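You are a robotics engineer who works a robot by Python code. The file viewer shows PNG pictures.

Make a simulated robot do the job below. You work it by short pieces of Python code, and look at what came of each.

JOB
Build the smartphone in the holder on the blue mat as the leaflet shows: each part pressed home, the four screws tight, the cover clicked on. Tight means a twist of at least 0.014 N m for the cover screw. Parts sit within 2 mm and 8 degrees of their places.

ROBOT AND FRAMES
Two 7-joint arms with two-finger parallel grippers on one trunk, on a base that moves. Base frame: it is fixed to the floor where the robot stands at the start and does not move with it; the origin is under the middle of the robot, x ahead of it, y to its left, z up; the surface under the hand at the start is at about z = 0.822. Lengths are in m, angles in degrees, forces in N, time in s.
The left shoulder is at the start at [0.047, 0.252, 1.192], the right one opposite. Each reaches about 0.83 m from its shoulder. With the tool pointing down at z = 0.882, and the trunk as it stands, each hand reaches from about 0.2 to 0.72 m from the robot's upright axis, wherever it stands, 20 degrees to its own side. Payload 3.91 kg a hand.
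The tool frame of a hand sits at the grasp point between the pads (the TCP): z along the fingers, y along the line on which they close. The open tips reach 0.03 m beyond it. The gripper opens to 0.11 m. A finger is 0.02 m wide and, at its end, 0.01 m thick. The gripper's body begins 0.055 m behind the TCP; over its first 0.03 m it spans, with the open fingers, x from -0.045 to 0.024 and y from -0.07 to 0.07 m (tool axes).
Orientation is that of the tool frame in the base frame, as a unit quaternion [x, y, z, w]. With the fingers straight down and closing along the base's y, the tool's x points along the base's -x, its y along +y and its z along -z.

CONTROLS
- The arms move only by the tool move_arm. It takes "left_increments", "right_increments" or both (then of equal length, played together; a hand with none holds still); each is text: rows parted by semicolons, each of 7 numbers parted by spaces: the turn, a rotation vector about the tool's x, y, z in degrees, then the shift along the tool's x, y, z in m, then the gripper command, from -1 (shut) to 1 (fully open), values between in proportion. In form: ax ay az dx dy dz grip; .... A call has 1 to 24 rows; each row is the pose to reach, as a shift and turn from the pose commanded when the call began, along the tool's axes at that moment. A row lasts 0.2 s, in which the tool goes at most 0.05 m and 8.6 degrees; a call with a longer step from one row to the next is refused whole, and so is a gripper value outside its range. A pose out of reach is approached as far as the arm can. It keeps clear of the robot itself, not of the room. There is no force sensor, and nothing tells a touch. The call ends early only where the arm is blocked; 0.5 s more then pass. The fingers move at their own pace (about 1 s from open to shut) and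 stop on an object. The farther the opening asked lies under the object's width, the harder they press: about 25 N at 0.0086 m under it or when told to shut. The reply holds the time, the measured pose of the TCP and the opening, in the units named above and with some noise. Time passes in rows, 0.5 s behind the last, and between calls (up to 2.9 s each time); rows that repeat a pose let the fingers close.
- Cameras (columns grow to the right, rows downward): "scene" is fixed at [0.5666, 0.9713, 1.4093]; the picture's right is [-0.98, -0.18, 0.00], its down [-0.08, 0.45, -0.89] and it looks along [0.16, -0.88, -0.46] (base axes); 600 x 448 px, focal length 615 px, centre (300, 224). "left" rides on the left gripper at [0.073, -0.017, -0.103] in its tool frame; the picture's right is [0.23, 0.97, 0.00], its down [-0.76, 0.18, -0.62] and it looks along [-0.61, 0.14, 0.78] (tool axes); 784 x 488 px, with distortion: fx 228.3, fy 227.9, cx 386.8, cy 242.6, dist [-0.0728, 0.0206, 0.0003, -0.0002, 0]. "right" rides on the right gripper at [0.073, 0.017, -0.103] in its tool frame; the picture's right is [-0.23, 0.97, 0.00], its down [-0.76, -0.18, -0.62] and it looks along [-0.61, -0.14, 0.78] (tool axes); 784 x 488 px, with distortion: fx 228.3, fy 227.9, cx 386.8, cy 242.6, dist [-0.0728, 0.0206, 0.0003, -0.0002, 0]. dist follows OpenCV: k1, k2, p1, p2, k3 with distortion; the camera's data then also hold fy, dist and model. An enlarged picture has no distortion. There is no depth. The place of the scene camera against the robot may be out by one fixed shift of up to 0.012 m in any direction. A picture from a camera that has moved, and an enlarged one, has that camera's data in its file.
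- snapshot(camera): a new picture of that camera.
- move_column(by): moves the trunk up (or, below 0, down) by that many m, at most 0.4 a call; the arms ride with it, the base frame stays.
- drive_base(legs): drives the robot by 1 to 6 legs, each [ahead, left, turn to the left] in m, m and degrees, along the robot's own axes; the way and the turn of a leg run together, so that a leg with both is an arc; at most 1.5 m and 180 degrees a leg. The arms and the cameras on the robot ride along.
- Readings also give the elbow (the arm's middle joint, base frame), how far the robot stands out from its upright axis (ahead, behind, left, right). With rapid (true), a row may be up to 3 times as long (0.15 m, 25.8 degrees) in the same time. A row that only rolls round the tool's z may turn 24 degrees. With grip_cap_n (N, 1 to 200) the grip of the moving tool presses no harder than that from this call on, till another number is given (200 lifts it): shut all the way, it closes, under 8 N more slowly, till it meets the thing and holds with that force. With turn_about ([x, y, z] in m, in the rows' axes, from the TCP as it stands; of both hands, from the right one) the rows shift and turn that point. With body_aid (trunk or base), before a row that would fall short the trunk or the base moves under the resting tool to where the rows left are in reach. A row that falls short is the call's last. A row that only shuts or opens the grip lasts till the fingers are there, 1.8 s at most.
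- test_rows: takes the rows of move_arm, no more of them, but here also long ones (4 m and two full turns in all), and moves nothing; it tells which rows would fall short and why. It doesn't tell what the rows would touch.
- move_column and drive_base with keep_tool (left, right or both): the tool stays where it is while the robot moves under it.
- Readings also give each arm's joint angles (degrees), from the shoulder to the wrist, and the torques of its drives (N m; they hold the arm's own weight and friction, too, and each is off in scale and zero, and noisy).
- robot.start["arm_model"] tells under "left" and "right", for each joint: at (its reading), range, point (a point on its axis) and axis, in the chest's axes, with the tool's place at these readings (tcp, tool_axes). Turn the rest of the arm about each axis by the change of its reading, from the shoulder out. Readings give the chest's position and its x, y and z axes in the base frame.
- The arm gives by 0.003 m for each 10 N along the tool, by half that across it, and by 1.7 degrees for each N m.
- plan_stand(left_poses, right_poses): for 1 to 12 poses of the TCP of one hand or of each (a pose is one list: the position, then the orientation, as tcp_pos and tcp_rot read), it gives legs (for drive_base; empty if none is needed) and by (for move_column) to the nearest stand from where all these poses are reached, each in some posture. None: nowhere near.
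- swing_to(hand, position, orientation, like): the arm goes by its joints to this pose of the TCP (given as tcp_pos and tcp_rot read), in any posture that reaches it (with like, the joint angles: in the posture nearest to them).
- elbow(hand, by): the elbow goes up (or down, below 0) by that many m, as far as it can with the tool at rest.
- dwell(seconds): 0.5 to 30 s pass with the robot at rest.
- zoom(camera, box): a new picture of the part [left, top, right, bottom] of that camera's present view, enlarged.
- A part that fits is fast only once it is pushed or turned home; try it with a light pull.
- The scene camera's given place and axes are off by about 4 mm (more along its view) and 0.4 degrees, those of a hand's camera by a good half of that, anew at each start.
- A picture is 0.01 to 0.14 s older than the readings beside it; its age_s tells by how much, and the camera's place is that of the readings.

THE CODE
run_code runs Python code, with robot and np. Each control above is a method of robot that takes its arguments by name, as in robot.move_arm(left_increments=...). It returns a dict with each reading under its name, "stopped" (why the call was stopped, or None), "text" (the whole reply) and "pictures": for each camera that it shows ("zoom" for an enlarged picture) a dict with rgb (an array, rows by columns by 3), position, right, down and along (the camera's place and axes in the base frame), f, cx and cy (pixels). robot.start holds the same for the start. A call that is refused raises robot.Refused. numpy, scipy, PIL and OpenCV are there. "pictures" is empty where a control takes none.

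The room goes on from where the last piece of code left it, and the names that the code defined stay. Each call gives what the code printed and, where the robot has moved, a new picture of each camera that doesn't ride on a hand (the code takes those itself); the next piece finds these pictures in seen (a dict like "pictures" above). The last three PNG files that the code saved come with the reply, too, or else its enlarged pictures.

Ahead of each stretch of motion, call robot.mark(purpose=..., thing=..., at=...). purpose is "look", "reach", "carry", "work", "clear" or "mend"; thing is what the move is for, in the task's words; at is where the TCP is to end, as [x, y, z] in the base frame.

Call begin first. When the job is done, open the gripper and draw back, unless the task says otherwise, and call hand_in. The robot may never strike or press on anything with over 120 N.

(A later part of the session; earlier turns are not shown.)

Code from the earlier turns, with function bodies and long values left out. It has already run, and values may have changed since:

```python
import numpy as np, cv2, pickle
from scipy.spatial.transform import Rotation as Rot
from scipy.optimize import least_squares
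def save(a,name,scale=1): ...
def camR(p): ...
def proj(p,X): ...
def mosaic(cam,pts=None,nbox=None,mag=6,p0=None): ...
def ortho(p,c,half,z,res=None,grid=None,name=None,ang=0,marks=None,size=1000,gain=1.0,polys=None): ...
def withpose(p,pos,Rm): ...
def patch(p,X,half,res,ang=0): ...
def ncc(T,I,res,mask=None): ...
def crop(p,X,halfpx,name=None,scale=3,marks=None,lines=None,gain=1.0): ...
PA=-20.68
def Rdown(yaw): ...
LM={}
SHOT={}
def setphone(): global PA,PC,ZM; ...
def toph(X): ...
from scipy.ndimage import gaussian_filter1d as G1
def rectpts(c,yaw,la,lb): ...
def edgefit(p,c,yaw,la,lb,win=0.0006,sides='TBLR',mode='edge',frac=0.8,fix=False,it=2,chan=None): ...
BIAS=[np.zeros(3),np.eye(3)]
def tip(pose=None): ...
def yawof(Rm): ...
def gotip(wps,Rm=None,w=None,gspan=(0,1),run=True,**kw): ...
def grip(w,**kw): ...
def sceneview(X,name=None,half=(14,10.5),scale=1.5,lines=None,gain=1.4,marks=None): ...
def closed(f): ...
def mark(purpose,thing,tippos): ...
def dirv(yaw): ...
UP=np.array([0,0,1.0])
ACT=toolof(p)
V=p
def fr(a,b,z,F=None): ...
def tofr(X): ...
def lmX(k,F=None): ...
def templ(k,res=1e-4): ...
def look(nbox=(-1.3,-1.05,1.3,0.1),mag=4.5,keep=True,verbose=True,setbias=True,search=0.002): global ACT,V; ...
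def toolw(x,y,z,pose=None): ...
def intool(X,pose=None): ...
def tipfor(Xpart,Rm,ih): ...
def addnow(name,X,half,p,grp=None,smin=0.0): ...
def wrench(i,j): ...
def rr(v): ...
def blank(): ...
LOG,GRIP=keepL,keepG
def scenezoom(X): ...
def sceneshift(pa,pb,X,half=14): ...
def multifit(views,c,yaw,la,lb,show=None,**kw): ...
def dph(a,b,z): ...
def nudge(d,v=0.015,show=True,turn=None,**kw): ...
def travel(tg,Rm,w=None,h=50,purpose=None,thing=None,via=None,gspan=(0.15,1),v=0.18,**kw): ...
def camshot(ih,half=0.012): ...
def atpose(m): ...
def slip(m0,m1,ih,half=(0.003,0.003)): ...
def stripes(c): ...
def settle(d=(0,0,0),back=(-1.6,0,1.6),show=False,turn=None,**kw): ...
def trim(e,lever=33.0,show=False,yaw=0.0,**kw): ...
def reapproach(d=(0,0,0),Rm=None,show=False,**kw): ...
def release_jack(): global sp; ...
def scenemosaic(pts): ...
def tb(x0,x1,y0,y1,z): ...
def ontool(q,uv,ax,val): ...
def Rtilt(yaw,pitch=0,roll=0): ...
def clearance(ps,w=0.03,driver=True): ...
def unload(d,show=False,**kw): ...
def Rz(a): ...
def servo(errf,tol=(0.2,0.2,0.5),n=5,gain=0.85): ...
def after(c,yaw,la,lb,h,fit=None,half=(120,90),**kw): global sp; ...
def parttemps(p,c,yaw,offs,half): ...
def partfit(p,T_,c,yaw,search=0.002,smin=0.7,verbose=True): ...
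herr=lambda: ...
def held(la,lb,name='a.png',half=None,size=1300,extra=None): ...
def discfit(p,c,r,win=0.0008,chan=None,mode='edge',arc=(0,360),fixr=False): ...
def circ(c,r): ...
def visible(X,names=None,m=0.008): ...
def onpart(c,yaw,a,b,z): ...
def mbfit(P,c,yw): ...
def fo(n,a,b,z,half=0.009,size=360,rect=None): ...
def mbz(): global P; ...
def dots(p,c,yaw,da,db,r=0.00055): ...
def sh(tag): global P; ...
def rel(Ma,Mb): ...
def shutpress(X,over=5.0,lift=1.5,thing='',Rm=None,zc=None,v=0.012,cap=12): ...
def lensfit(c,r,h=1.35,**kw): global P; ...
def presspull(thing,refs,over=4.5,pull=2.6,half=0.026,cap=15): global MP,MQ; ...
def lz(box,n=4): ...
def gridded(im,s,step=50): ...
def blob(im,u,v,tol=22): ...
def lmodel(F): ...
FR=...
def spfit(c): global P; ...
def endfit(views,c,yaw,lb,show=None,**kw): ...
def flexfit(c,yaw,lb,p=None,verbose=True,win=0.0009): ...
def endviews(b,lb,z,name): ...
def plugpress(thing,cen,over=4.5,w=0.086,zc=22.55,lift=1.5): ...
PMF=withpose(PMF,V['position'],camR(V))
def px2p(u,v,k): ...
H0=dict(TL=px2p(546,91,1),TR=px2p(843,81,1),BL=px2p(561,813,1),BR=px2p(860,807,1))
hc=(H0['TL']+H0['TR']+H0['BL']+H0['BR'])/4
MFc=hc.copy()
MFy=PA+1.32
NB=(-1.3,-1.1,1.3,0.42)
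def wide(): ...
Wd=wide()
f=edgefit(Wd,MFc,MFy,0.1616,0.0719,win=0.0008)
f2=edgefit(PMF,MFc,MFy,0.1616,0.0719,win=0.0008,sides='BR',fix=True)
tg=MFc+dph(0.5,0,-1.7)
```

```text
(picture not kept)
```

```python
Wd0=wide()
def holefit(p,X,r=0.00097):
    # the hole's top edge: where the plate's own colour ends
    res=2e-5; I,_=patch(p,X,0.0022,res); I=cv2.GaussianBlur(I.astype(np.float32),(0,0),1.5); n=I.shape[0]//2
    yy,xx=np.mgrid[:I.shape[0],:I.shape[1]]; rr=np.hypot(yy-n,xx-n)*res
    bg=np.median(I[(rr>0.0018)&(rr<0.0022)],0); d=np.linalg.norm(I-bg,axis=2); th=max(10,0.3*np.percentile(d[rr<0.0016],75))
    m=((d>th)&(rr<0.0019)).astype(np.uint8); m=cv2.morphologyEx(m,cv2.MORPH_CLOSE,np.ones((21,21),np.uint8))
    cs,_=cv2.findContours(m,cv2.RETR_EXTERNAL,cv2.CHAIN_APPROX_NONE); c=cv2.convexHull(max(cs,key=cv2.contourArea)); (u,v),R_=cv2.minEnclosingCircle(c)
    return X+np.array([-(v-n)*res,-(u-n)*res,0]),R_*res
def mffeat(p,c,y):
    h=[holefit(p,onpart(c,y,-76.5,s*31.5,0)) for s in (1,-1)]
    cu=edgefit(p,onpart(c,y,55.1,-7.95,0.2),y,0.0223,0.0402,win=0.0008)
    return h,cu
h,cu=mffeat(Wd0,MFc,MFy)
def topart(X,c,y):
    d=(X-c)*1000; return np.array([d@dirv(y),d@dirv(y+90),d[2]])
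print([(topart(x,MFc,MFy).round(2),round(r*1e3,2)) for x,r in h],topart(cu[0],MFc,MFy).round(2),cu[1]-MFy,cu[2:])
print([(topart(holefit(PMF,onpart(MFc,MFy,a,b,0))[0],MFc,MFy).round(2)) for a,b in ((-76.5,31.5),(-76.5,-31.5),(76.5,-31.5))])
grip(None,grip_cap_n=10)
look()
Wd=wide(); h,cu=mffeat(Wd,MFc,MFy)
print([(topart(x,MFc,MFy).round(2),round(r*1e3,2)) for x,r in h],topart(cu[0],MFc,MFy).round(2),cu[1]-MFy,cu[2:])
save(ortho(Wd,MFc,(0.088,0.045),MFc[2],size=1000,ang=MFy,gain=1.4,polys=[rectpts(*cu[:4])]+[circ(*x) for x in h]),'a.png')
```

```text
[(array([-76.35,  32.04,   0.  ]), 1.02), (array([-76.37, -31.26,   0.  ]), 1.04)] [55.52 -7.72  0.2 ] -0.0627059529427818 (np.float64(0.02217445026879749), np.float64(0.0402228324802449), np.float64(0.0014064906467164962))
[array([-76.43,  31.76,   0.  ]), array([-76.52, -31.32,   0.  ]), array([ 76.87, -31.55,   0.  ])]
t 267.9 tcp [ 0.6411 -0.0662  0.8564] -cmd mm [-0.5 -0.3 -0.6] rot err [ 0.02  0.22 -0.04] w 0.0717 q [89.0, 23.4, -75.9, 63.9, -110.0, 85.8, -121.6] elb [0.3851, -0.235, 1.0775] chest [0.0691, 0.1199, 1.1984]
located on 4 of 4 (0 frame) median 0.08 shift [-1.  -0.1  0.3] turn [ 0.13 -0.05  0.03] FR [ 0.38  0.46 -0.04]
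R196 tip(frame) [160.42 206.43   6.31] yaw-PA 1.22 tilt [0.19 0.04] act-cmd mm [-0.34 -0.14  0.09]
[(array([-76.28,  31.59,   0.  ]), 1.02), (array([-76.41, -32.41,   0.  ]), 1.07)] [54.99 -8.64  0.2 ] -0.2360911633663001 (np.float64(0.021998084257548144), np.float64(0.04084524252617559), np.float64(0.014739466496559855))
at 268 s; pictures: scene, a.png
```

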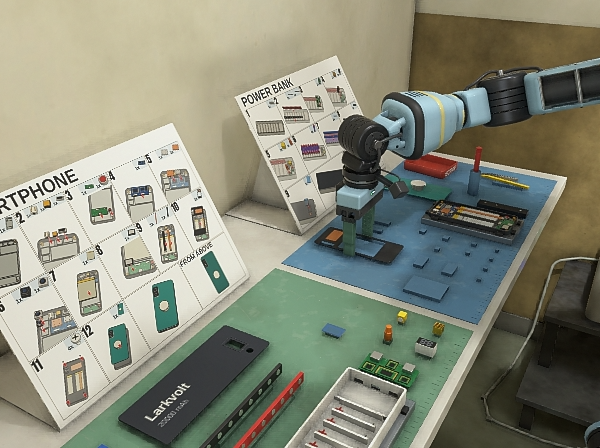

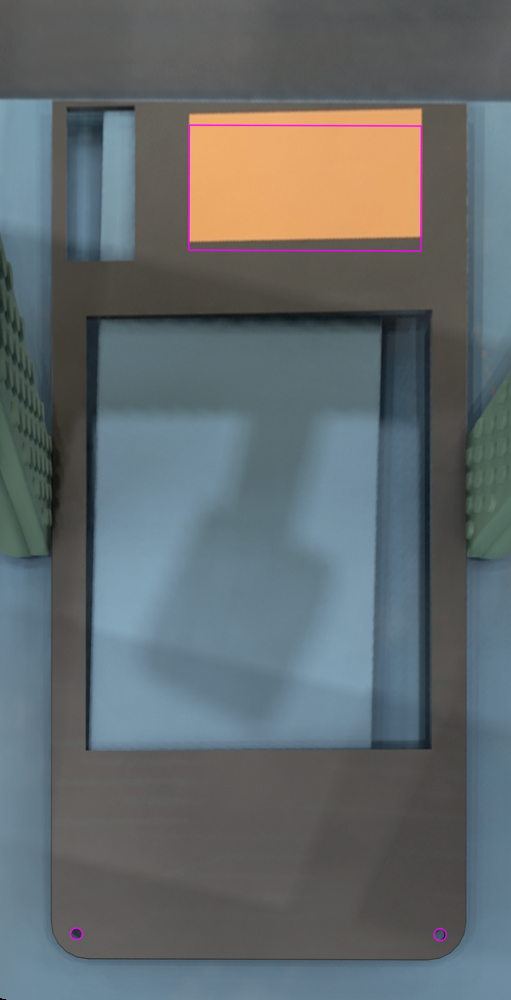

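```python
# edge model of the mid-frame (part mm): list of (p0,p1,normal)
def rectedges(a0,a1,b0,b1,z,sides='TBLR',m=2.0):
    E=[]
    if 'T' in sides: E.append(((a1,b0+m,z),(a1,b1-m,z),(1,0)))
    if 'B' in sides: E.append(((a0,b0+m,z),(a0,b1-m,z),(-1,0)))
    if 'L' in sides: E.append(((a0+m,b1,z),(a1-m,b1,z),(0,1)))
    if 'R' in sides: E.append(((a0+m,b0,z),(a1-m,b0,z),(0,-1)))
    return E
def samples(E,step=5.0):
    P=[];N=[];Tn=[]
    for p0,p1,n in E:
        p0,p1=np.array(p0,float),np.array(p1,float); L=np.linalg.norm(p1-p0); k=max(2,int(L/step)+1)
        for t in np.linspace(0,1,k): P.append(p0+(p1-p0)*t); N.append([n[0],n[1],0]); Tn.append((p1-p0)/L)
    return np.array(P),np.array(N,float),np.array(Tn)
def edgeoffs(p,c,Rp,P,N,Tn,win,chan=None):
    img=p['rgb'].astype(np.float32); ds=np.arange(-win-0.4,win+0.4,0.02); ts=np.linspace(-1,1,9); out=[];st=[]
    for x,n,t in zip(P,N,Tn):
        Q=(x+n*ds[None,:,None]+t*ts[:,None,None])/1000; uv=proj(p,c+Q@Rp.T).astype(np.float32)
        g=cv2.remap(img,uv[...,0],uv[...,1],cv2.INTER_LINEAR).mean(0)
        sc=np.linalg.norm(G1(g,4,axis=0,order=1),axis=1); sc[:20]=0; sc[-20:]=0; i=sc.argmax()
        out.append(ds[i] if 20<i<len(ds)-21 else np.nan); st.append(sc[i])
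    return np.array(out),np.array(st)
def posefit(p,c,Rp,P,N,Tn,wins=(2.5,1.0,0.5,0.4),verbose=True,prior=None):
    for win in wins:
        d,st=edgeoffs(p,c,Rp,P,N,Tn,win); ok=np.isfinite(d)&(st>0.25)
        Xo=c+((P+N*np.nan_to_num(d)[:,None])/1000)@Rp.T; rays=Xo-p['position']
        def f(x):
            R2=Rot.from_rotvec(x[3:]).as_matrix()@Rp; c2=c+x[:3]; o=(p['position']-c2)@R2*1000; r=rays@R2
            Q=o+r*((P[:,2]-o[2])/r[:,2])[:,None]
            return np.r_[((Q-P)*N).sum(1)[ok]/0.05,x[:3]/0.01,x[3:]/0.1]
        s=least_squares(f,np.zeros(6),loss='soft_l1',x_scale=1e-3); s=least_squares(f,s.x,loss='cauchy',x_scale=1e-3)
        res=f(s.x)[:-6]*0.05; Rp=Rot.from_rotvec(s.x[3:]).as_matrix()@Rp; c=c+s.x[:3]
    if verbose: print('edges %d of %d, median %.3f'%((np.abs(res)<0.1).sum(),len(P),np.median(np.abs(res))))
    return c,Rp
MFE=rectedges(44.4,66.6,-27.8,12.4,0.2)+rectedges(-44.3,31.7,-29.9,30.1,0,'BLRT')+rectedges(41.5,68.5,21.6,33.6,0,'BR')+rectedges(-80.8,80.8,-35.9,36.1,0,'B',7)+[((-72,-35.8,0),(-20,-35.8,0),(0,-1)),((-72,36.2,0),(-20,36.2,0),(0,1))]
MP_,MN_,MT_=samples(MFE)
Rp0=Rz(MFy)
d,st=edgeoffs(Wd0,MFc,Rp0,MP_,MN_,MT_,0.6)
i=0
for e in MFE:
    k=len(samples([e])[0]); print(e[0],e[2],np.round(d[i:i+k],2)); i+=k
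```

```text
(66.6, -25.8, 0.2) (1, 0) [-0.02 -0.02 -0.02  0.    0.02  0.02  0.02  0.02]
(44.4, -25.8, 0.2) (-1, 0) [ 0.   -0.02 -0.02 -0.02 -0.04 -0.04 -0.02 -0.04]
(46.4, 12.4, 0.2) (0, 1) [ 0.    0.    0.   -0.02]
(46.4, -27.8, 0.2) (0, -1) [0.02 0.02 0.04 0.04]
(31.7, -27.9, 0) (1, 0) [ 0.28  0.26 -0.46 -0.42 -0.44 -0.42 -0.4  -0.4  -0.4  -0.4  -0.4   0.28]
(-44.3, -27.9, 0) (-1, 0) [-0.04 -0.04 -0.02 -0.04 -0.04 -0.04 -0.06 -0.06 -0.06 -0.06 -0.08 -0.08]
(-42.3, 30.1, 0) (0, 1) [0.36 0.34 0.32 0.32 0.32 0.32 0.3  0.3  0.26 0.26 0.24 0.22 0.22 0.2  0.22]
(-42.3, -29.9, 0) (0, -1) [-0.16 -0.52 -0.52 -0.52 -0.52 -0.52 -0.52 -0.52 -0.52 -0.52 -0.52 -0.52 -0.52 -0.5  -0.48]
(41.5, 23.6, 0) (-1, 0) [-0.04 -0.06]
(43.5, 21.6, 0) (0, -1) [-0.28 -0.26 -0.26 -0.24 -0.24]
(-80.8, -28.9, 0) (-1, 0) [0.06 0.08 0.08 0.08 0.08 0.06 0.06 0.06 0.06 0.04 0.04 0.04]
(-72, -35.8, 0) (0, -1) [-0.06 -0.06 -0.06 -0.06 -0.06 -0.06 -0.06 -0.04 -0.04 -0.06 -0.06]
(-72, 36.2, 0) (0, 1) [0.42 0.4  0.4  0.4  0.4  0.38 0.38 0.38 0.36 0.36 0.36]
at 268 s; pictures: none, as the robot has not moved
```

```python
def chrom(p):
    q=dict(p); I=cv2.GaussianBlur(p['rgb'].astype(np.float32),(0,0),0.7); q['rgb']=np.clip(128+(I[...,0]-I[...,2])/(I[...,0]+I[...,2]+4)*500,0,255)[...,None].repeat(3,2); return q
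C0=chrom(Wd0)
d,st=edgeoffs(C0,MFc,Rp0,MP_,MN_,MT_,0.6)
i=0
for e in MFE:
    k=len(samples([e])[0]); print(e[0],e[2],np.round(d[i:i+k],2)); i+=k
save(np.hstack([ortho(Wd0,onpart(MFc,MFy,-50,s*32,0),0.008,MFc[2],size=500,ang=MFy,gain=1.5) for s in (1,-1)]+[ortho(Wd0,onpart(MFc,MFy,-40,s*32,0),0.008,MFc[2],size=500,ang=MFy,gain=1.5) for s in (1,)]),'a.png')
```

```text
(66.6, -25.8, 0.2) (1, 0) [0.52 0.52 0.5  0.52 0.52 0.5  0.54 0.54]
(44.4, -25.8, 0.2) (-1, 0) [0.48 0.48 0.46 0.48 0.46 0.44 0.44 0.44]
(46.4, 12.4, 0.2) (0, 1) [0.34 0.34 0.34 0.34]
(46.4, -27.8, 0.2) (0, -1) [0.4  0.4  0.42 0.44]
(31.7, -27.9, 0) (1, 0) [ 0.1   0.06 -0.06 -0.04 -0.02 -0.04  0.    0.    0.02  0.02  0.02 -0.04]
(-44.3, -27.9, 0) (-1, 0) [-0.1  -0.1   0.04  0.02  0.02  0.    0.    0.    0.    0.   -0.02 -0.04]
(-42.3, 30.1, 0) (0, 1) [0.24 0.22 0.2  0.22 0.2  0.2  0.2  0.18 0.18 0.16 0.14 0.14 0.16 0.16 0.14]
(-42.3, -29.9, 0) (0, -1) [-0.46 -0.42 -0.48 -0.24 -0.48 -0.5  -0.5  -0.5  -0.48 -0.48 -0.48 -0.44 -0.48 -0.5  -0.58]
(41.5, 23.6, 0) (-1, 0) [0.12 0.  ]
(43.5, 21.6, 0) (0, -1) [-0.18 -0.14 -0.16 -0.14 -0.12]
(-80.8, -28.9, 0) (-1, 0) [-0.02 -0.02  0.    0.    0.    0.   -0.02 -0.02 -0.02 -0.04 -0.04 -0.06]
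(-72, -35.8, 0) (0, -1) [-0.2  -0.2  -0.2  -0.18 -0.18 -0.18 -0.18 -0.18 -0.18 -0.18 -0.18]
(-72, 36.2, 0) (0, 1) [0.3  0.32 0.3  0.28 0.28 0.26 0.28 0.28 0.24 0.22 0.2 ]
at 268 s; pictures: a.png
```

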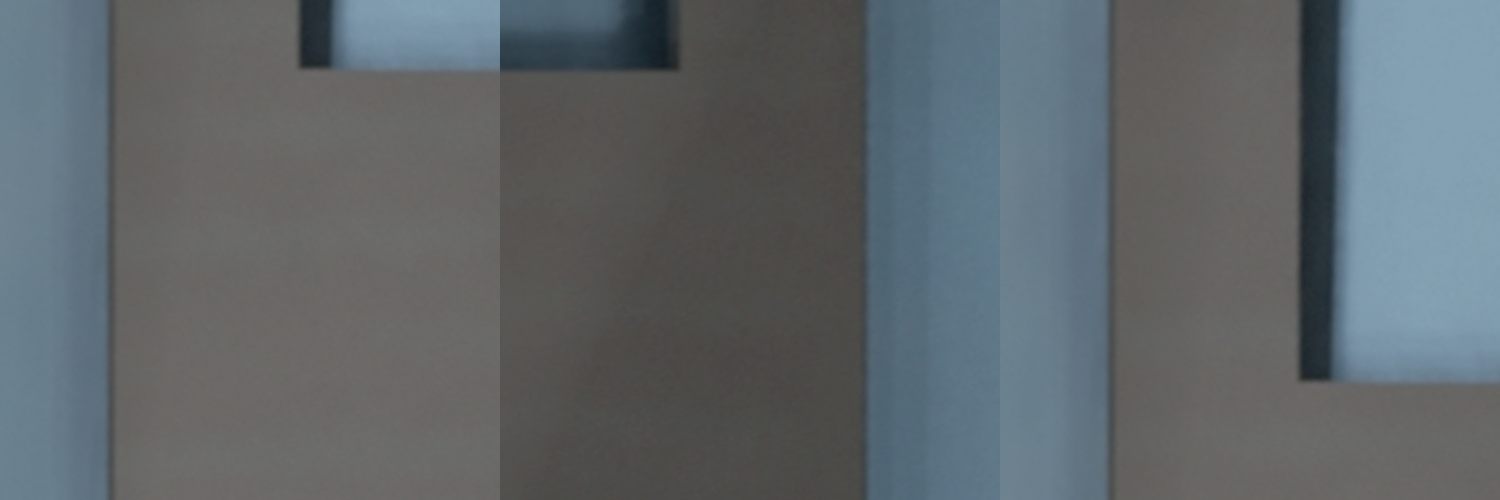

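```python
MFE=rectedges(44.4,66.6,-27.8,12.4,0.2)+rectedges(-44.3,31.7,-29.9,30.1,0,'B')+rectedges(41.5,68.5,21.6,33.6,0,'B')+rectedges(-80.8,80.8,-35.9,36.1,0,'B',7)+[((-72,-35.75,0),(-20,-35.75,0),(0,-1)),((-72,36.55,0),(-20,36.55,0),(0,1)),((20,-35.75,0),(60,-35.75,0),(0,-1)),((20,36.4,0),(60,36.4,0),(0,1))]
MP_,MN_,MT_=samples(MFE)
d,st=edgeoffs(Wd0,MFc,Rp0,MP_,MN_,MT_,0.4); print(np.round(d,2))
ok=np.isfinite(d); MP_=(MP_+MN_*np.nan_to_num(d)[:,None])[ok]; MN_=MN_[ok]; MT_=MT_[ok]
c1,R1m=posefit(Wd,MFc+UP*0.0015,Rp0,MP_,MN_,MT_,wins=(1.8,1.0,0.5,0.4))
print('moved',(Rp0.T@(c1-MFc)*1000).round(2),'turn',Rot.from_matrix(Rp0.T@R1m).as_rotvec(degrees=True).round(2),'in tool',intool(c1).round(2))
a=sceneview(onpart(MFc,MFy,0,36,0),None,half=(14,7),scale=2.2,gain=1.8,lines=[closed(rectpts(MFc,MFy,0.1616,0.072))])['vis']; save(a,'b.png')
print([k for k in SHOT][-14:])
```

```text
[-0.02 -0.02 -0.02  0.    0.02  0.02  0.02  0.02  0.   -0.02 -0.02 -0.02 -0.04 -0.04 -0.02 -0.04  0.    0.    0.   -0.02  0.02  0.02  0.04  0.04 -0.04 -0.04
 -0.02 -0.04 -0.04 -0.04 -0.06 -0.06 -0.06 -0.06 -0.08 -0.08 -0.04 -0.06  0.06  0.08  0.08  0.08  0.08  0.06  0.06  0.06  0.06  0.04  0.04  0.04  0.    0.
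  0.    0.    0.    0.    0.    0.    0.    0.    0.    0.06  0.06  0.04  0.04  0.04  0.04  0.04  0.02  0.02  0.02  0.    0.1   0.06  0.1   0.04 -0.16 -0.16
 -0.02 -0.12 -0.12  0.34   nan  0.28  0.16  0.14  0.12  0.1   0.1   0.08]
edges 78 of 89, median 0.002
moved [ 0.07 -0.54  1.21] turn [-1.37 -0.04 -0.05] in tool [ 0.47 -0.5  27.29]
['R177', 'R178', 'R179', 'R180', 'R182', 'R183', 'R184', 'R185', 'R186', 'R187', 'R190', 'R191', 'R192', 'R193']
at 268 s; pictures: b.png
```

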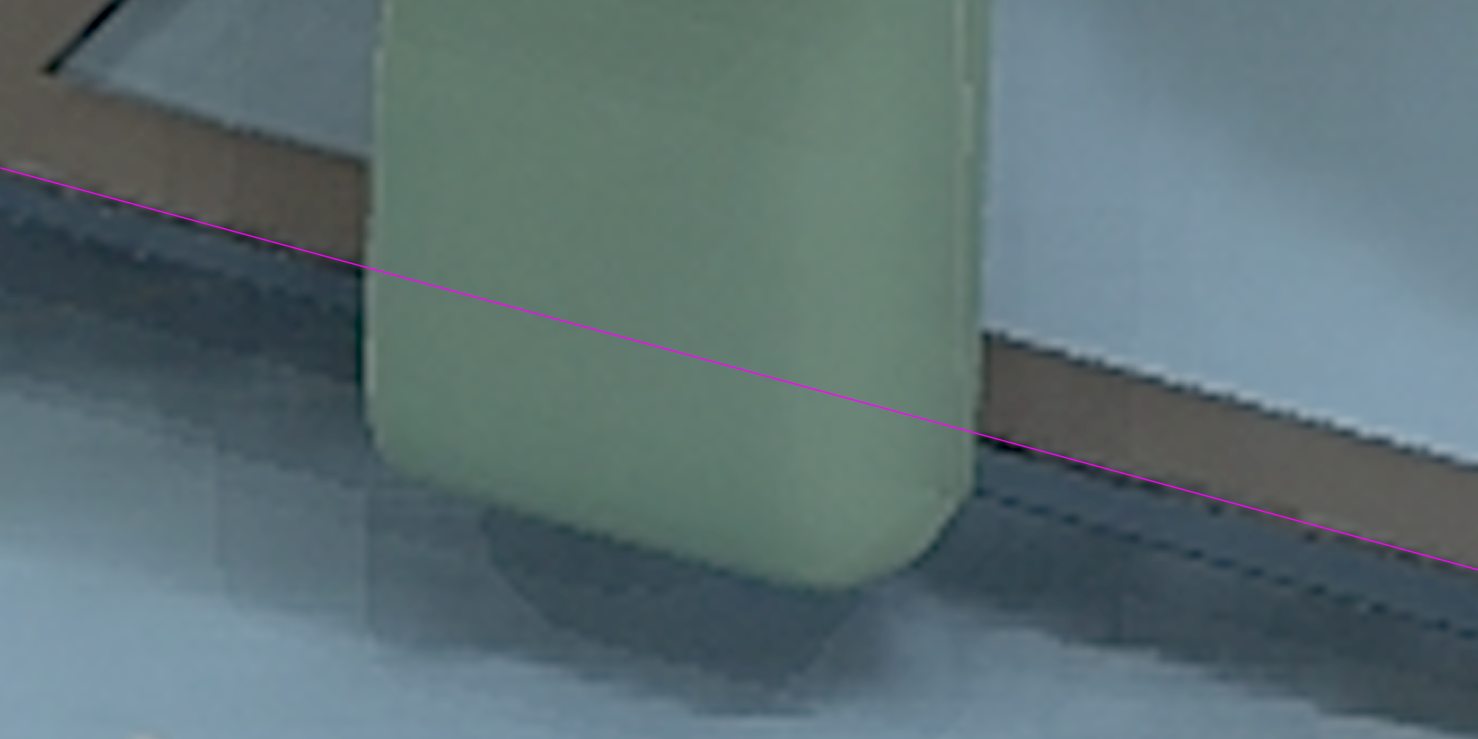

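```python
print([(k,toph(SHOT[k]['p']['position']).round(0).tolist()) for k in list(SHOT)[-40::3]])
def rimview(n,a,b,z=24.2,half=0.006,size=400,gain=1.9):
    p=SHOT[n]['p'] if isinstance(n,str) else n
    F=p.get('FR',FR)
    X=fr(a,b,z,F); return ortho(p,X,half,X[2],size=size,ang=PA+F[2],gain=gain,grid=0.001)
print('FR' in SHOT['R193']['p'])
save(np.vstack([np.hstack([rimview(n,a,36.5) for n,a in(('R193',-20),('R186',-20),('R193',40),('R186',40))]),np.hstack([rimview(n,a,-36.5) for n,a in(('R193',-20),('R186',-20),('R193',10),('R186',10))])]),'a.png')
```

```text
[('R150', [79.0, 97.0, 155.0]), ('R154', [13.0, 353.0, 140.0]), ('R157', [11.0, 75.0, 151.0]), ('R160', [11.0, 74.0, 149.0]), ('R163', [10.0, 74.0, 152.0]), ('R166', [11.0, 74.0, 152.0]), ('R169', [40.0, -134.0, 132.0]), ('R172', [-53.0, 90.0, 156.0]), ('R175', [-52.0, 91.0, 156.0]), ('R178', [-53.0, 90.0, 153.0]), ('R182', [12.0, 82.0, 155.0]), ('R185', [11.0, 80.0, 154.0]), ('R190', [8.0, 55.0, 155.0]), ('R193', [9.0, 55.0, 153.0])]
True
at 268 s; pictures: a.png
```

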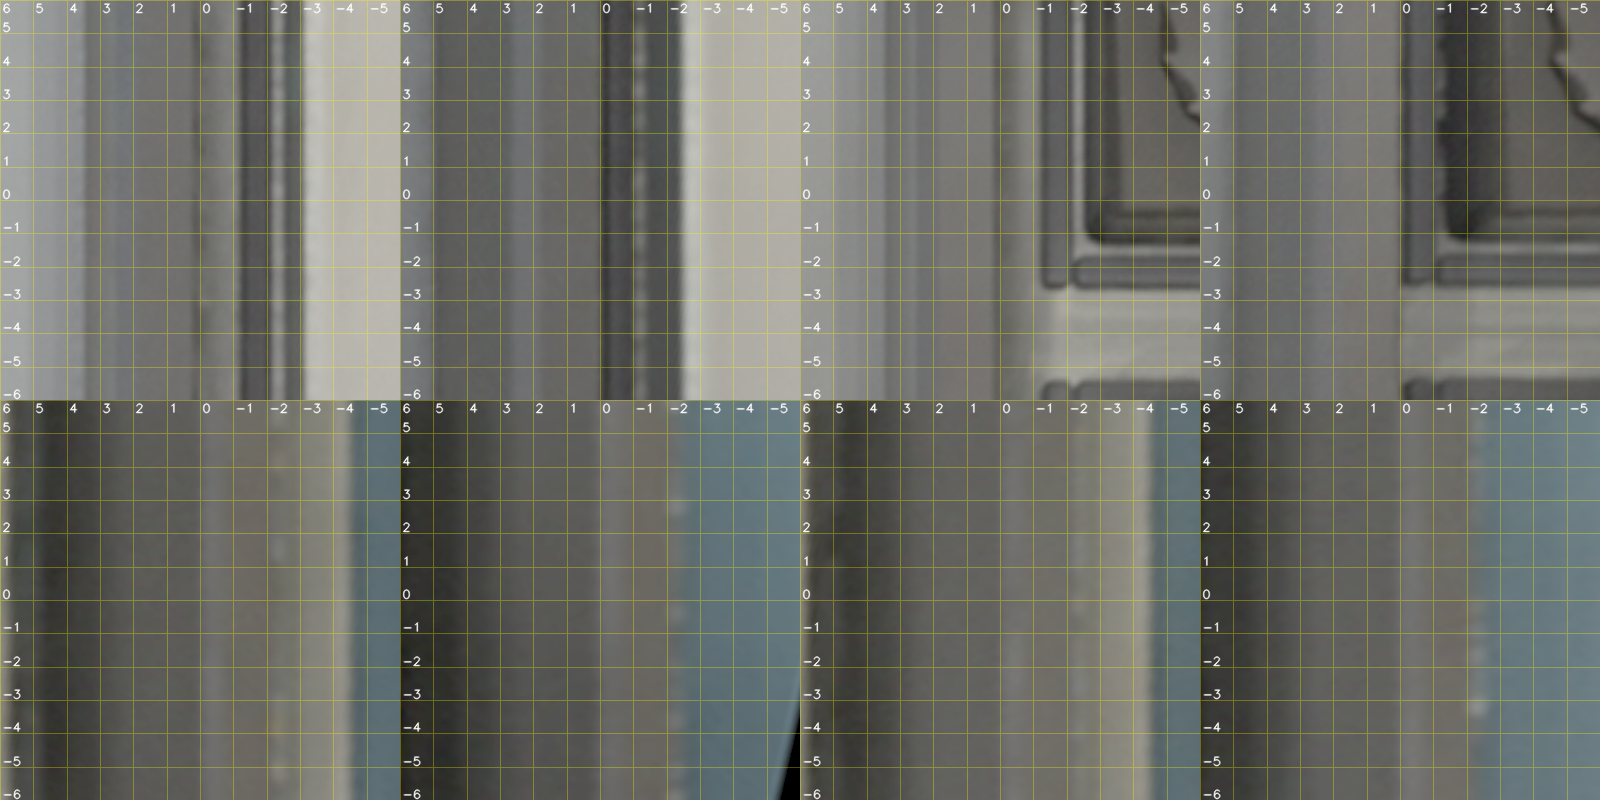

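```python
MOFF=np.array([0.15,0.35,0])/1000
IHm=intool(c1); RHm=ACT[1].T@R1m
IH=intool(c1+R1m@MOFF); ypart=np.degrees(np.arctan2(R1m[1,0],R1m[0,0])); DY=ypart-yawof(ACT[1]); print(IH,DY)
TGT=(0.1,0.08); ZT=25.8+30-IH[2]
Rm=Rdown(PA+FR[2]-DY)
tg=tipfor(fr(*TGT,ZT+1.2),Rm,IH)
BIAS[0]=np.array([0.5,0.0,-0.2])/1000
travel(tg,Rm,h=44,purpose='carry',thing='mid-frame',v=0.16)
look()
def mfheld():
    global IH,DY,IHm,RHm,Wd
    Wd=wide(); c,Rp=posefit(Wd,toolw(*IHm),ACT[1]@RHm,MP_[:38],MN_[:38],MT_[:38],wins=(0.6,0.4))
    print('in tool now',intool(c).round(2),'was',IHm.round(2),'turn',Rot.from_matrix((ACT[1]@RHm).T@Rp).as_rotvec(degrees=True).round(2))
    return c,Rp
c,Rp=mfheld(); print(herr(),yawof(ACT[1])+DY-PA-FR[2]); print(list(V['allobs']))
save(ortho(Wd,fr(0,0,28),(0.092,0.05),ZM+0.0242,size=1200,ang=PA+FR[2],gain=1.5,polys=[rectpts(fr(0,0.1,24.2),PA+FR[2],0.163,0.0731)]),'a.png')
```

```text
[ 0.3191 -0.1549 27.3027] 0.04854963347909802
t 270.8 tcp [ 0.4181 -0.2024  0.8776] -cmd mm [ 0.  -0.4 -0.4] rot err [-0.01  0.31  0.33] w 0.0717 q [76.2, 68.6, -73.8, 122.9, -109.0, 83.4, -105.7] elb [0.215, -0.4335, 1.1141] chest [0.0692, 0.1199, 1.1984]
located on 31 of 35 (1 frame) median 0.05 shift [-0.5 -1.5 -0.7] turn [ 0.01 -0.02 -0.05] FR [ 0.38  0.46 -0.04]
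R197 tip(frame) [-0.23 -0.87 25.91] yaw-PA 0.24 tilt [-0.23  0.24] act-cmd mm [-0.38 -0.68 -1.29]
edges 37 of 38, median 0.016
in tool now [ 0.5  -0.53 27.19] was [ 0.47 -0.5  27.29] turn [0.1  0.05 0.05]
[ 0.6449  1.0924 -0.1144] 0.3347146577020628
['s1', 's2', 's3', 's4', 'm23', 'm27', 'm28', 'm31', 'm32', 'm33', 'm34', 'm35', 'm36', 'm42', 'm43', 'm46', 'm47', 'm48', 'm51', 'm52', 'm54', 'm60', 'm62', 'm76', 'm77', 'm84', 'm95', 'm96', 'm97', 'm98', 'm99', 'm100', 'm101', 'n0', 'txV']
at 271 s; pictures: scene, a.png
```

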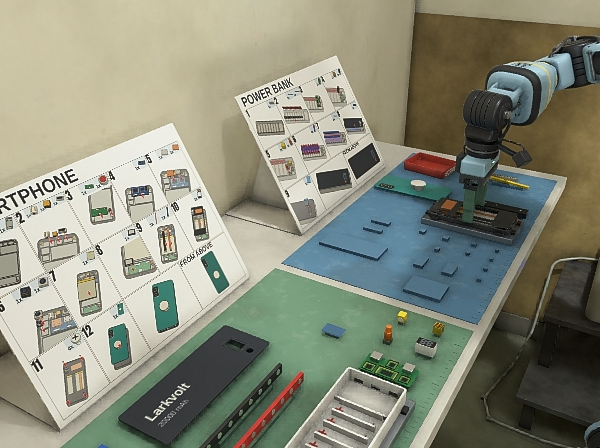

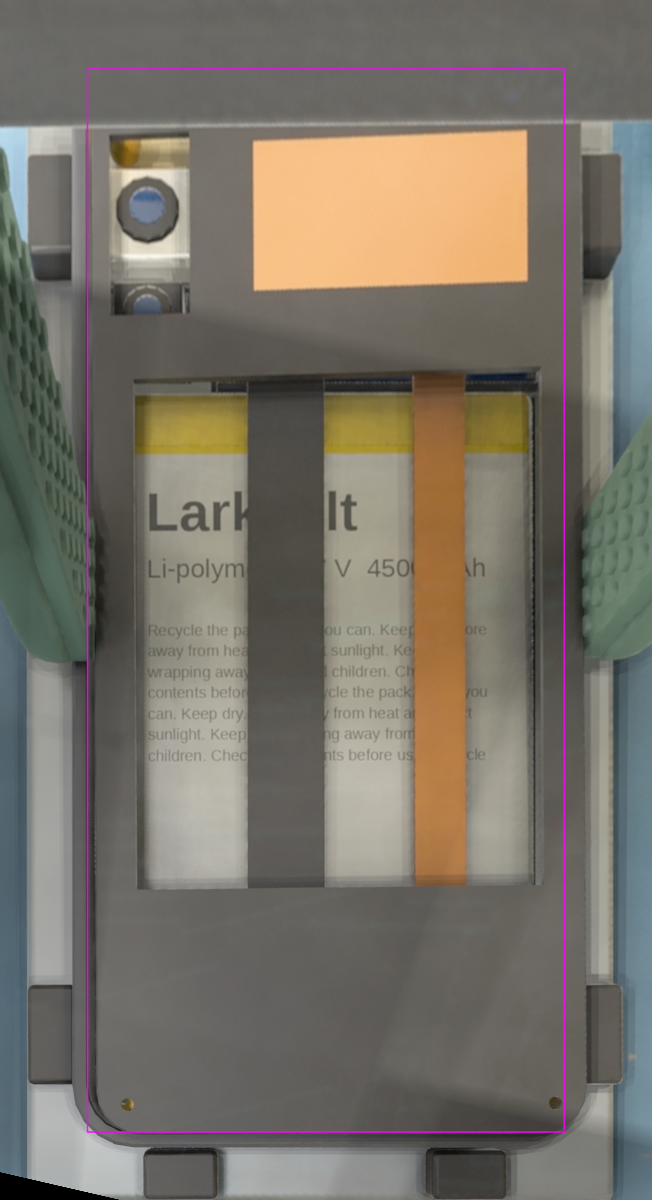

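```python
for k in ['txL','txLi','txV','txch','txRe']:
    l=LM[k]; I,ok=patch(Wd,lmX(k),l['half']+0.001,1e-4); d,s=ncc(templ(k),I,1e-4); print(k,round(s,2),(toph(lmX(k)+d)-toph(lmX(k))).round(2))
IHm=intool(c); RHm=ACT[1].T@Rp; IH=intool(c+Rp@MOFF); DY=np.degrees(np.arctan2(Rp[1,0],Rp[0,0]))-yawof(ACT[1]); ZT=25.9+30-IH[2]
def yerr(): return PA+FR[2]-yawof(ACT[1])-DY
e=herr(); print(e,yerr())
nudge(dph(e[0]*0.8,e[1]*0.8,0),turn=Rz(yerr()*1.2),show=False)
look(); print(herr(),yerr()); blank()
```

```text
txL 0.85 [-0.  0.  0.]
txLi 0.79 [0.01 0.01 0.  ]
txV 0.95 [0.05 0.03 0.  ]
txch 0.53 [ 0.01 -0.04  0.  ]
txRe 0.53 [ 0.01 -0.02  0.  ]
[ 0.6751  1.1216 -0.0146] -0.38145771889327307
located on 34 of 35 (2 frame) median 0.05 shift [ 0.7  0.5 -0.5] turn [-0.05  0.06  0.01] FR [ 0.4   0.48 -0.03]
R198 tip(frame) [ 0.46 -0.44 25.92] yaw-PA -0.23 tilt [-0.23  0.24] act-cmd mm [-0.37 -1.16 -1.28]
[-0.0182  0.6847 -0.0183] 0.10350239858129129
at 271 s; pictures: scene, none.png
```

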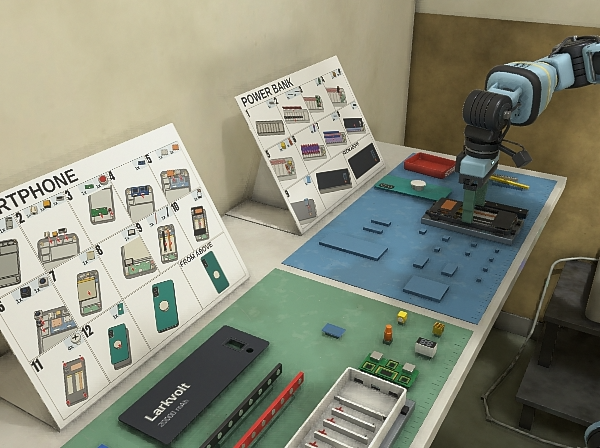

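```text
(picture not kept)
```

```python
nudge(dph(0,0.55,0),show=False)
look(); print(herr(),yerr()); blank()
```

```text
located on 33 of 36 (3 frame) median 0.04 shift [-1.  -0.5 -0.7] turn [0.03 0.1  0.01] FR [ 0.39  0.46 -0.02]
R199 tip(frame) [ 0.95  1.1  25.94] yaw-PA -0.25 tilt [-0.22  0.23] act-cmd mm [ 0.42 -0.44 -1.26]
[-0.5055 -0.848  -0.0374] 0.1359662396963266
at 272 s; pictures: scene, none.png
```

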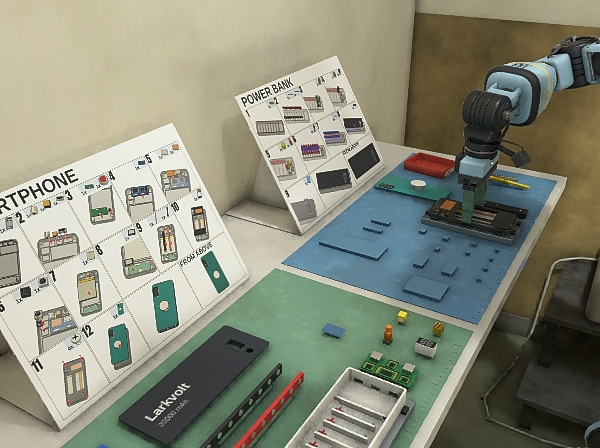

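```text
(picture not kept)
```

```python
servo(herr,tol=(0.4,0.3,0.6),n=3,gain=0.6); print(yerr()); blank()
```

```text
err [-0.51 -0.85 -0.04] bias [ 0.42 -0.44 -1.26] FR [ 0.39  0.46 -0.02]
  err [-0.49 -0.8  -0.08] bias [ 0.85 -0.1  -1.22] FR [ 0.4   0.47 -0.01]
  err [ 1.02  0.19 -0.7 ] bias [-0.46 -0.15 -0.6 ] FR [ 0.4   0.47 -0.  ]
  err [ 0.19 -0.27 -0.31] bias [-0.13  0.1  -0.57] FR [ 0.4   0.47 -0.  ]
0.1663743145573484
at 274 s; pictures: scene, none.png
```

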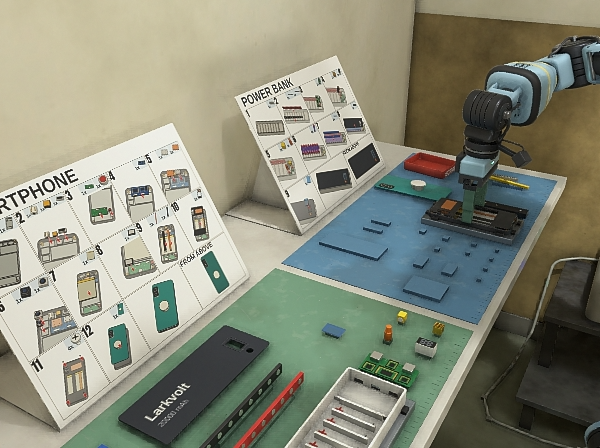

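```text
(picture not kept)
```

```python
grip(0.079)
look()
Wd=wide(); Rf=Rz(PA+FR[2])
c,Rp=posefit(Wd,fr(0.1,0.1,24)-Rf@MOFF,Rf,MP_[:38],MN_[:38],MT_[:38],wins=(1.5,0.8,0.4))
print('centre',tofr(c+Rp@MOFF).round(2),'turn',Rot.from_matrix(Rf.T@Rp).as_rotvec(degrees=True).round(2))
save(ortho(Wd,fr(0,0,28),(0.092,0.05),ZM+0.0242,size=1200,ang=PA+FR[2],gain=1.5),'a.png')
def cornerviews(name,z=23.2,half=(7,5),gain=1.9):
    ims=[sceneview(fr(a,b,z),None,half=half,scale=2.2,gain=gain,marks=[fr(a,b,z)])['vis'] for a,b in ((76.5,-31.5),(-76.5,-31.5),(76.5,31.5),(-76.5,31.5))]
    save(np.vstack([np.hstack(ims[:2]),np.hstack(ims[2:])]),name)
cornerviews('b.png')
```

```text
t 274.6 tcp [ 0.4182 -0.2029  0.8797] -cmd mm [-0.6 -1.2  2.1] rot err [0.06 0.06 0.1 ] w 0.0809 q [76.2, 68.5, -73.6, 123.0, -109.1, 83.5, -105.1] elb [0.215, -0.4324, 1.1124] chest [0.0691, 0.1199, 1.1984]
located on 34 of 36 (3 frame) median 0.04 shift [-0.5 -0.9 -0. ] turn [-0.09  0.1   0.02] FR [0.41 0.47 0.  ]
R203 tip(frame) [-0.33  0.16 26.38] yaw-PA -0.24 tilt [-0.23  0.19] act-cmd mm [-0.82 -0.03 -0.4 ]
edges 37 of 38, median 0.003
centre [ 0.17  0.43 24.07] turn [ 1.89 -0.01 -0.16]
at 275 s; pictures: scene, a.png, b.png
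```

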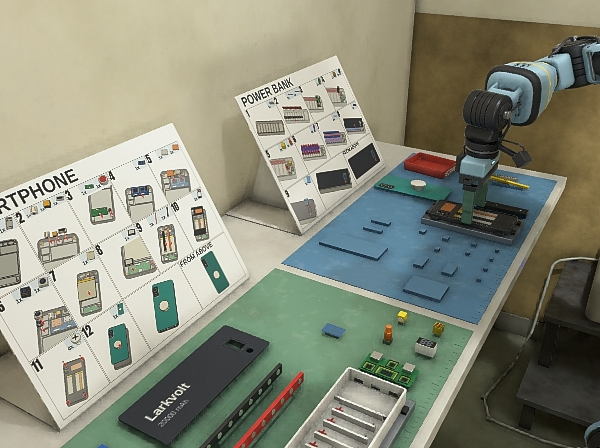

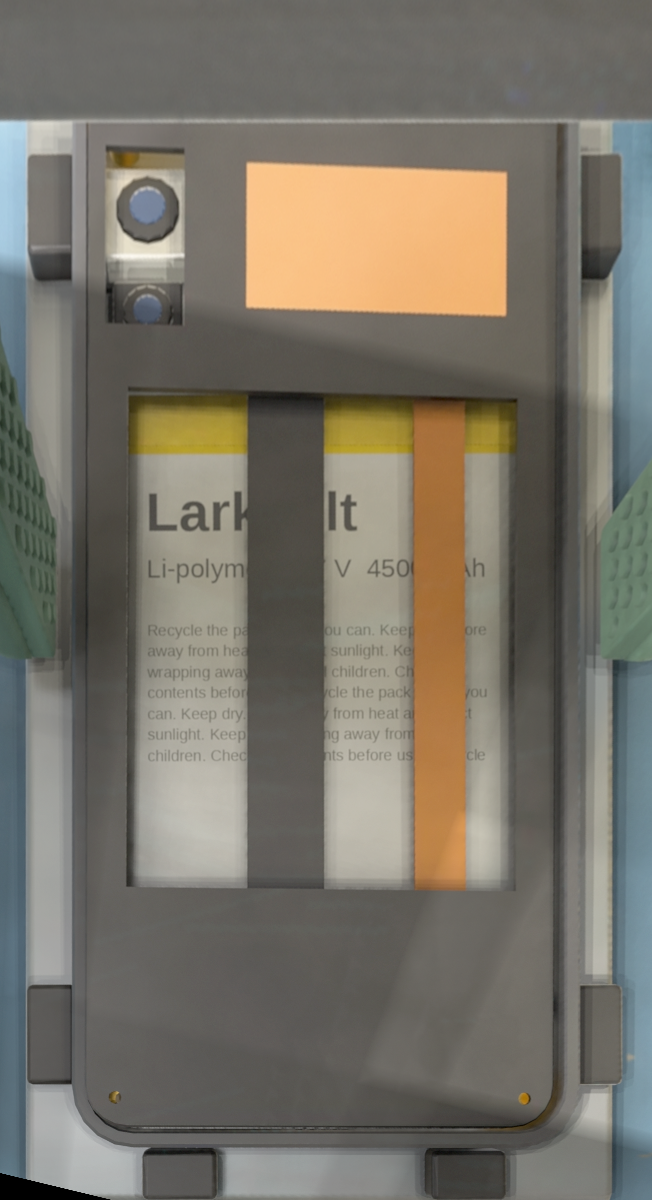

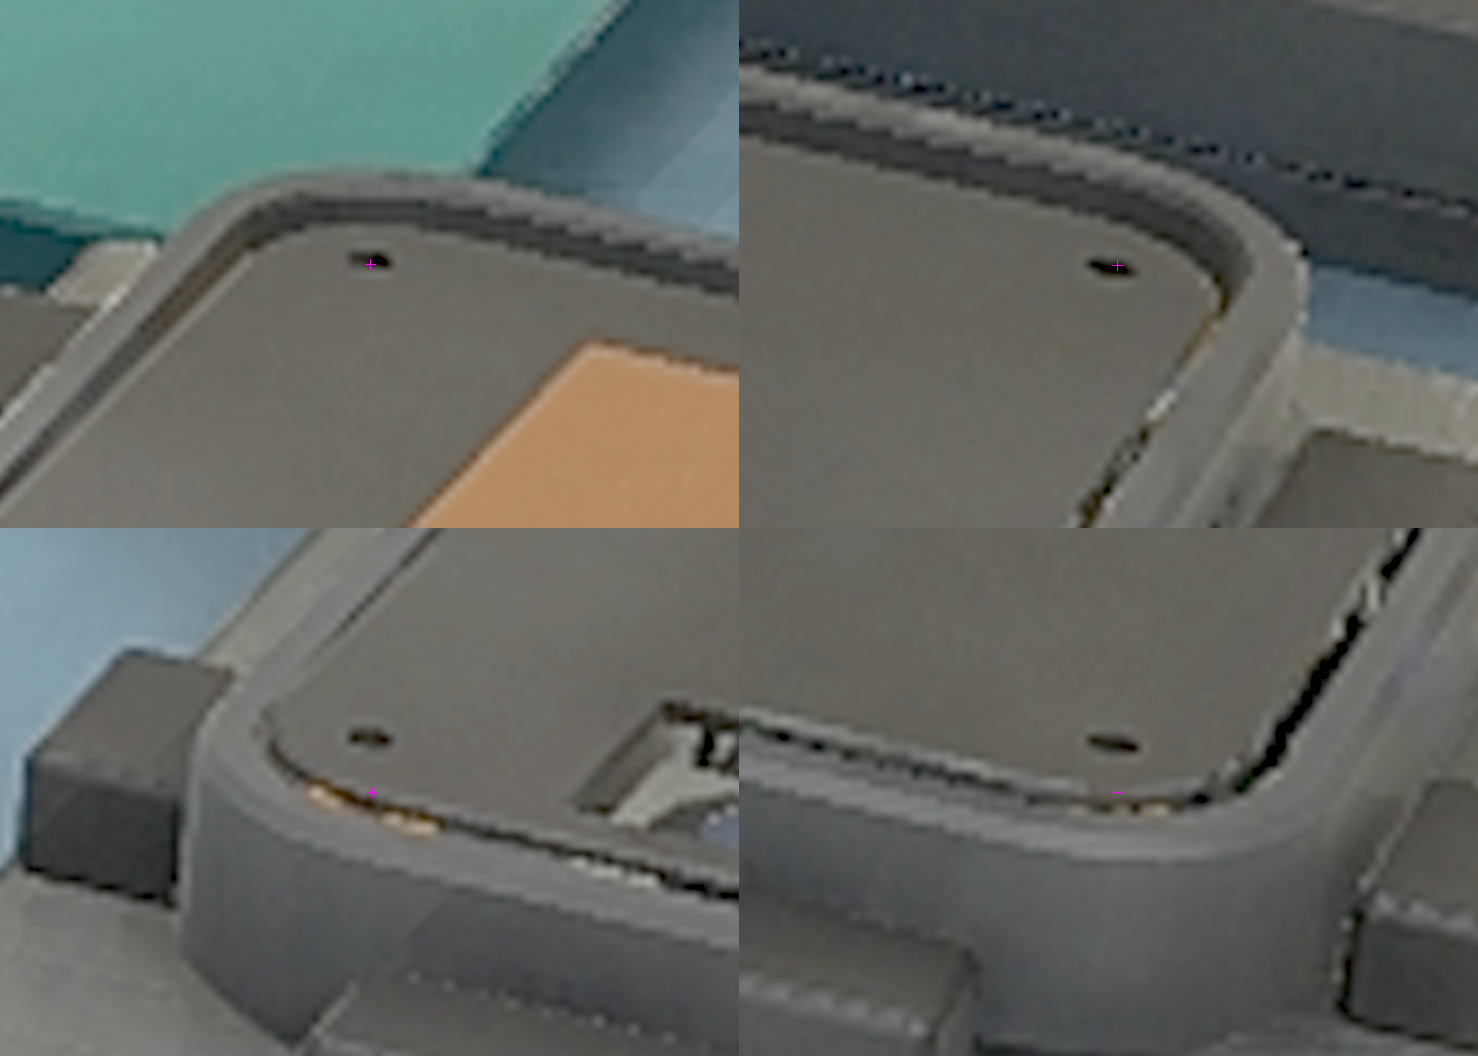

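```python
mark('mend','mid-frame',fr(0,0.1,24.5))
gotip([tip()+dph(0,-0.1,-1.9)],None,w=0.077,v=0.015,acc=0.05)
look(setbias=False); 
a=sceneview(fr(0,37,24.2),None,half=(12,6),scale=2.2,gain=1.8)['vis']; save(a,'b.png')
```

```text
t 275.9 tcp [ 0.4188 -0.2019  0.8758] -cmd mm [ 0.  -0.1  0.1] rot err [ 0.06  0.06 -0.02] w 0.077 q [76.0, 68.5, -73.6, 122.9, -109.3, 83.1, -105.1] elb [0.2188, -0.4331, 1.1123] chest [0.0691, 0.12, 1.1985]
located on 33 of 34 (3 frame) median 0.04 shift [ 0.8 -0.4 -0.9] turn [0.03 0.12 0.07] FR [0.36 0.45 0.01]
R204 tip(frame) [ 0.42  0.5  25.39] yaw-PA -0.29 tilt [-0.1  -0.09] act-cmd mm [-0.16  0.05  0.51]
at 276 s; pictures: scene, b.png
```

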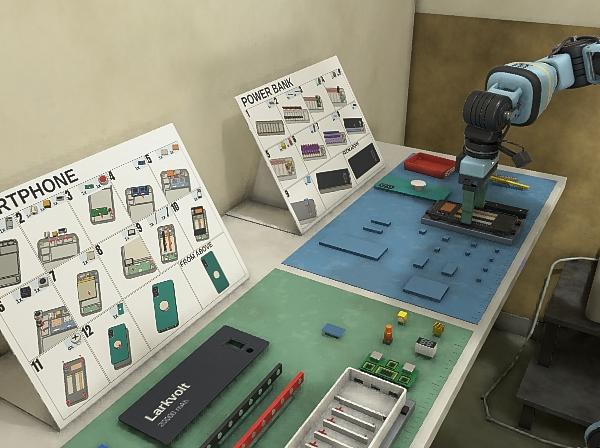

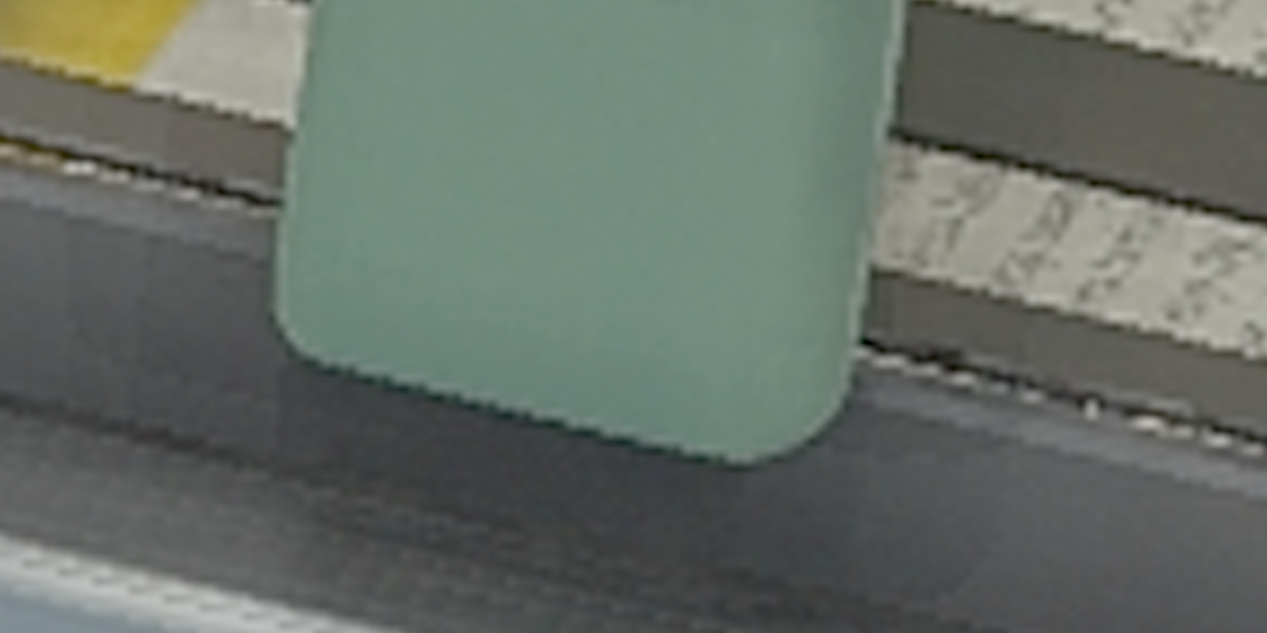

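```python
print(wrench(len(LOG)-2,len(LOG)-1))
grip(0.0705,grip_cap_n=6)
look(setbias=False)
def mfpose(z=23.6):
    global Wd
    Wd=wide(); Rf=Rz(PA+FR[2])
    c,Rp=posefit(Wd,fr(0.1,0.1,z)-Rf@MOFF,Rf,MP_[:38],MN_[:38],MT_[:38],wins=(1.5,0.8,0.4))
    print('centre',tofr(c+Rp@MOFF).round(2),'turn',Rot.from_matrix(Rf.T@Rp).as_rotvec(degrees=True).round(2))
mfpose()
cornerviews('b.png')
```

```text
[-2.2635  0.1825 -2.3882]
t 276.4 tcp [ 0.4186 -0.202   0.8758] -cmd mm [-0.2 -0.2  0.1] rot err [ 0.06  0.06 -0.02] w 0.0711 q [76.0, 68.5, -73.6, 122.9, -109.3, 83.1, -105.1] elb [0.2152, -0.4312, 1.1158] chest [0.0689, 0.12, 1.1985]
located on 32 of 35 (3 frame) median 0.05 shift [ 0.7 -0.4 -0.9] turn [0.05 0.12 0.07] FR [0.33 0.47 0.02]
R205 tip(frame) [ 0.19  0.28 25.35] yaw-PA -0.30 tilt [-0.05 -0.09] act-cmd mm [-0.48 -0.07  0.47]
edges 37 of 38, median 0.006
centre [-0.02 -0.31 22.96] turn [ 0.02 -0.01  0.14]
at 276 s; pictures: scene, b.png
```

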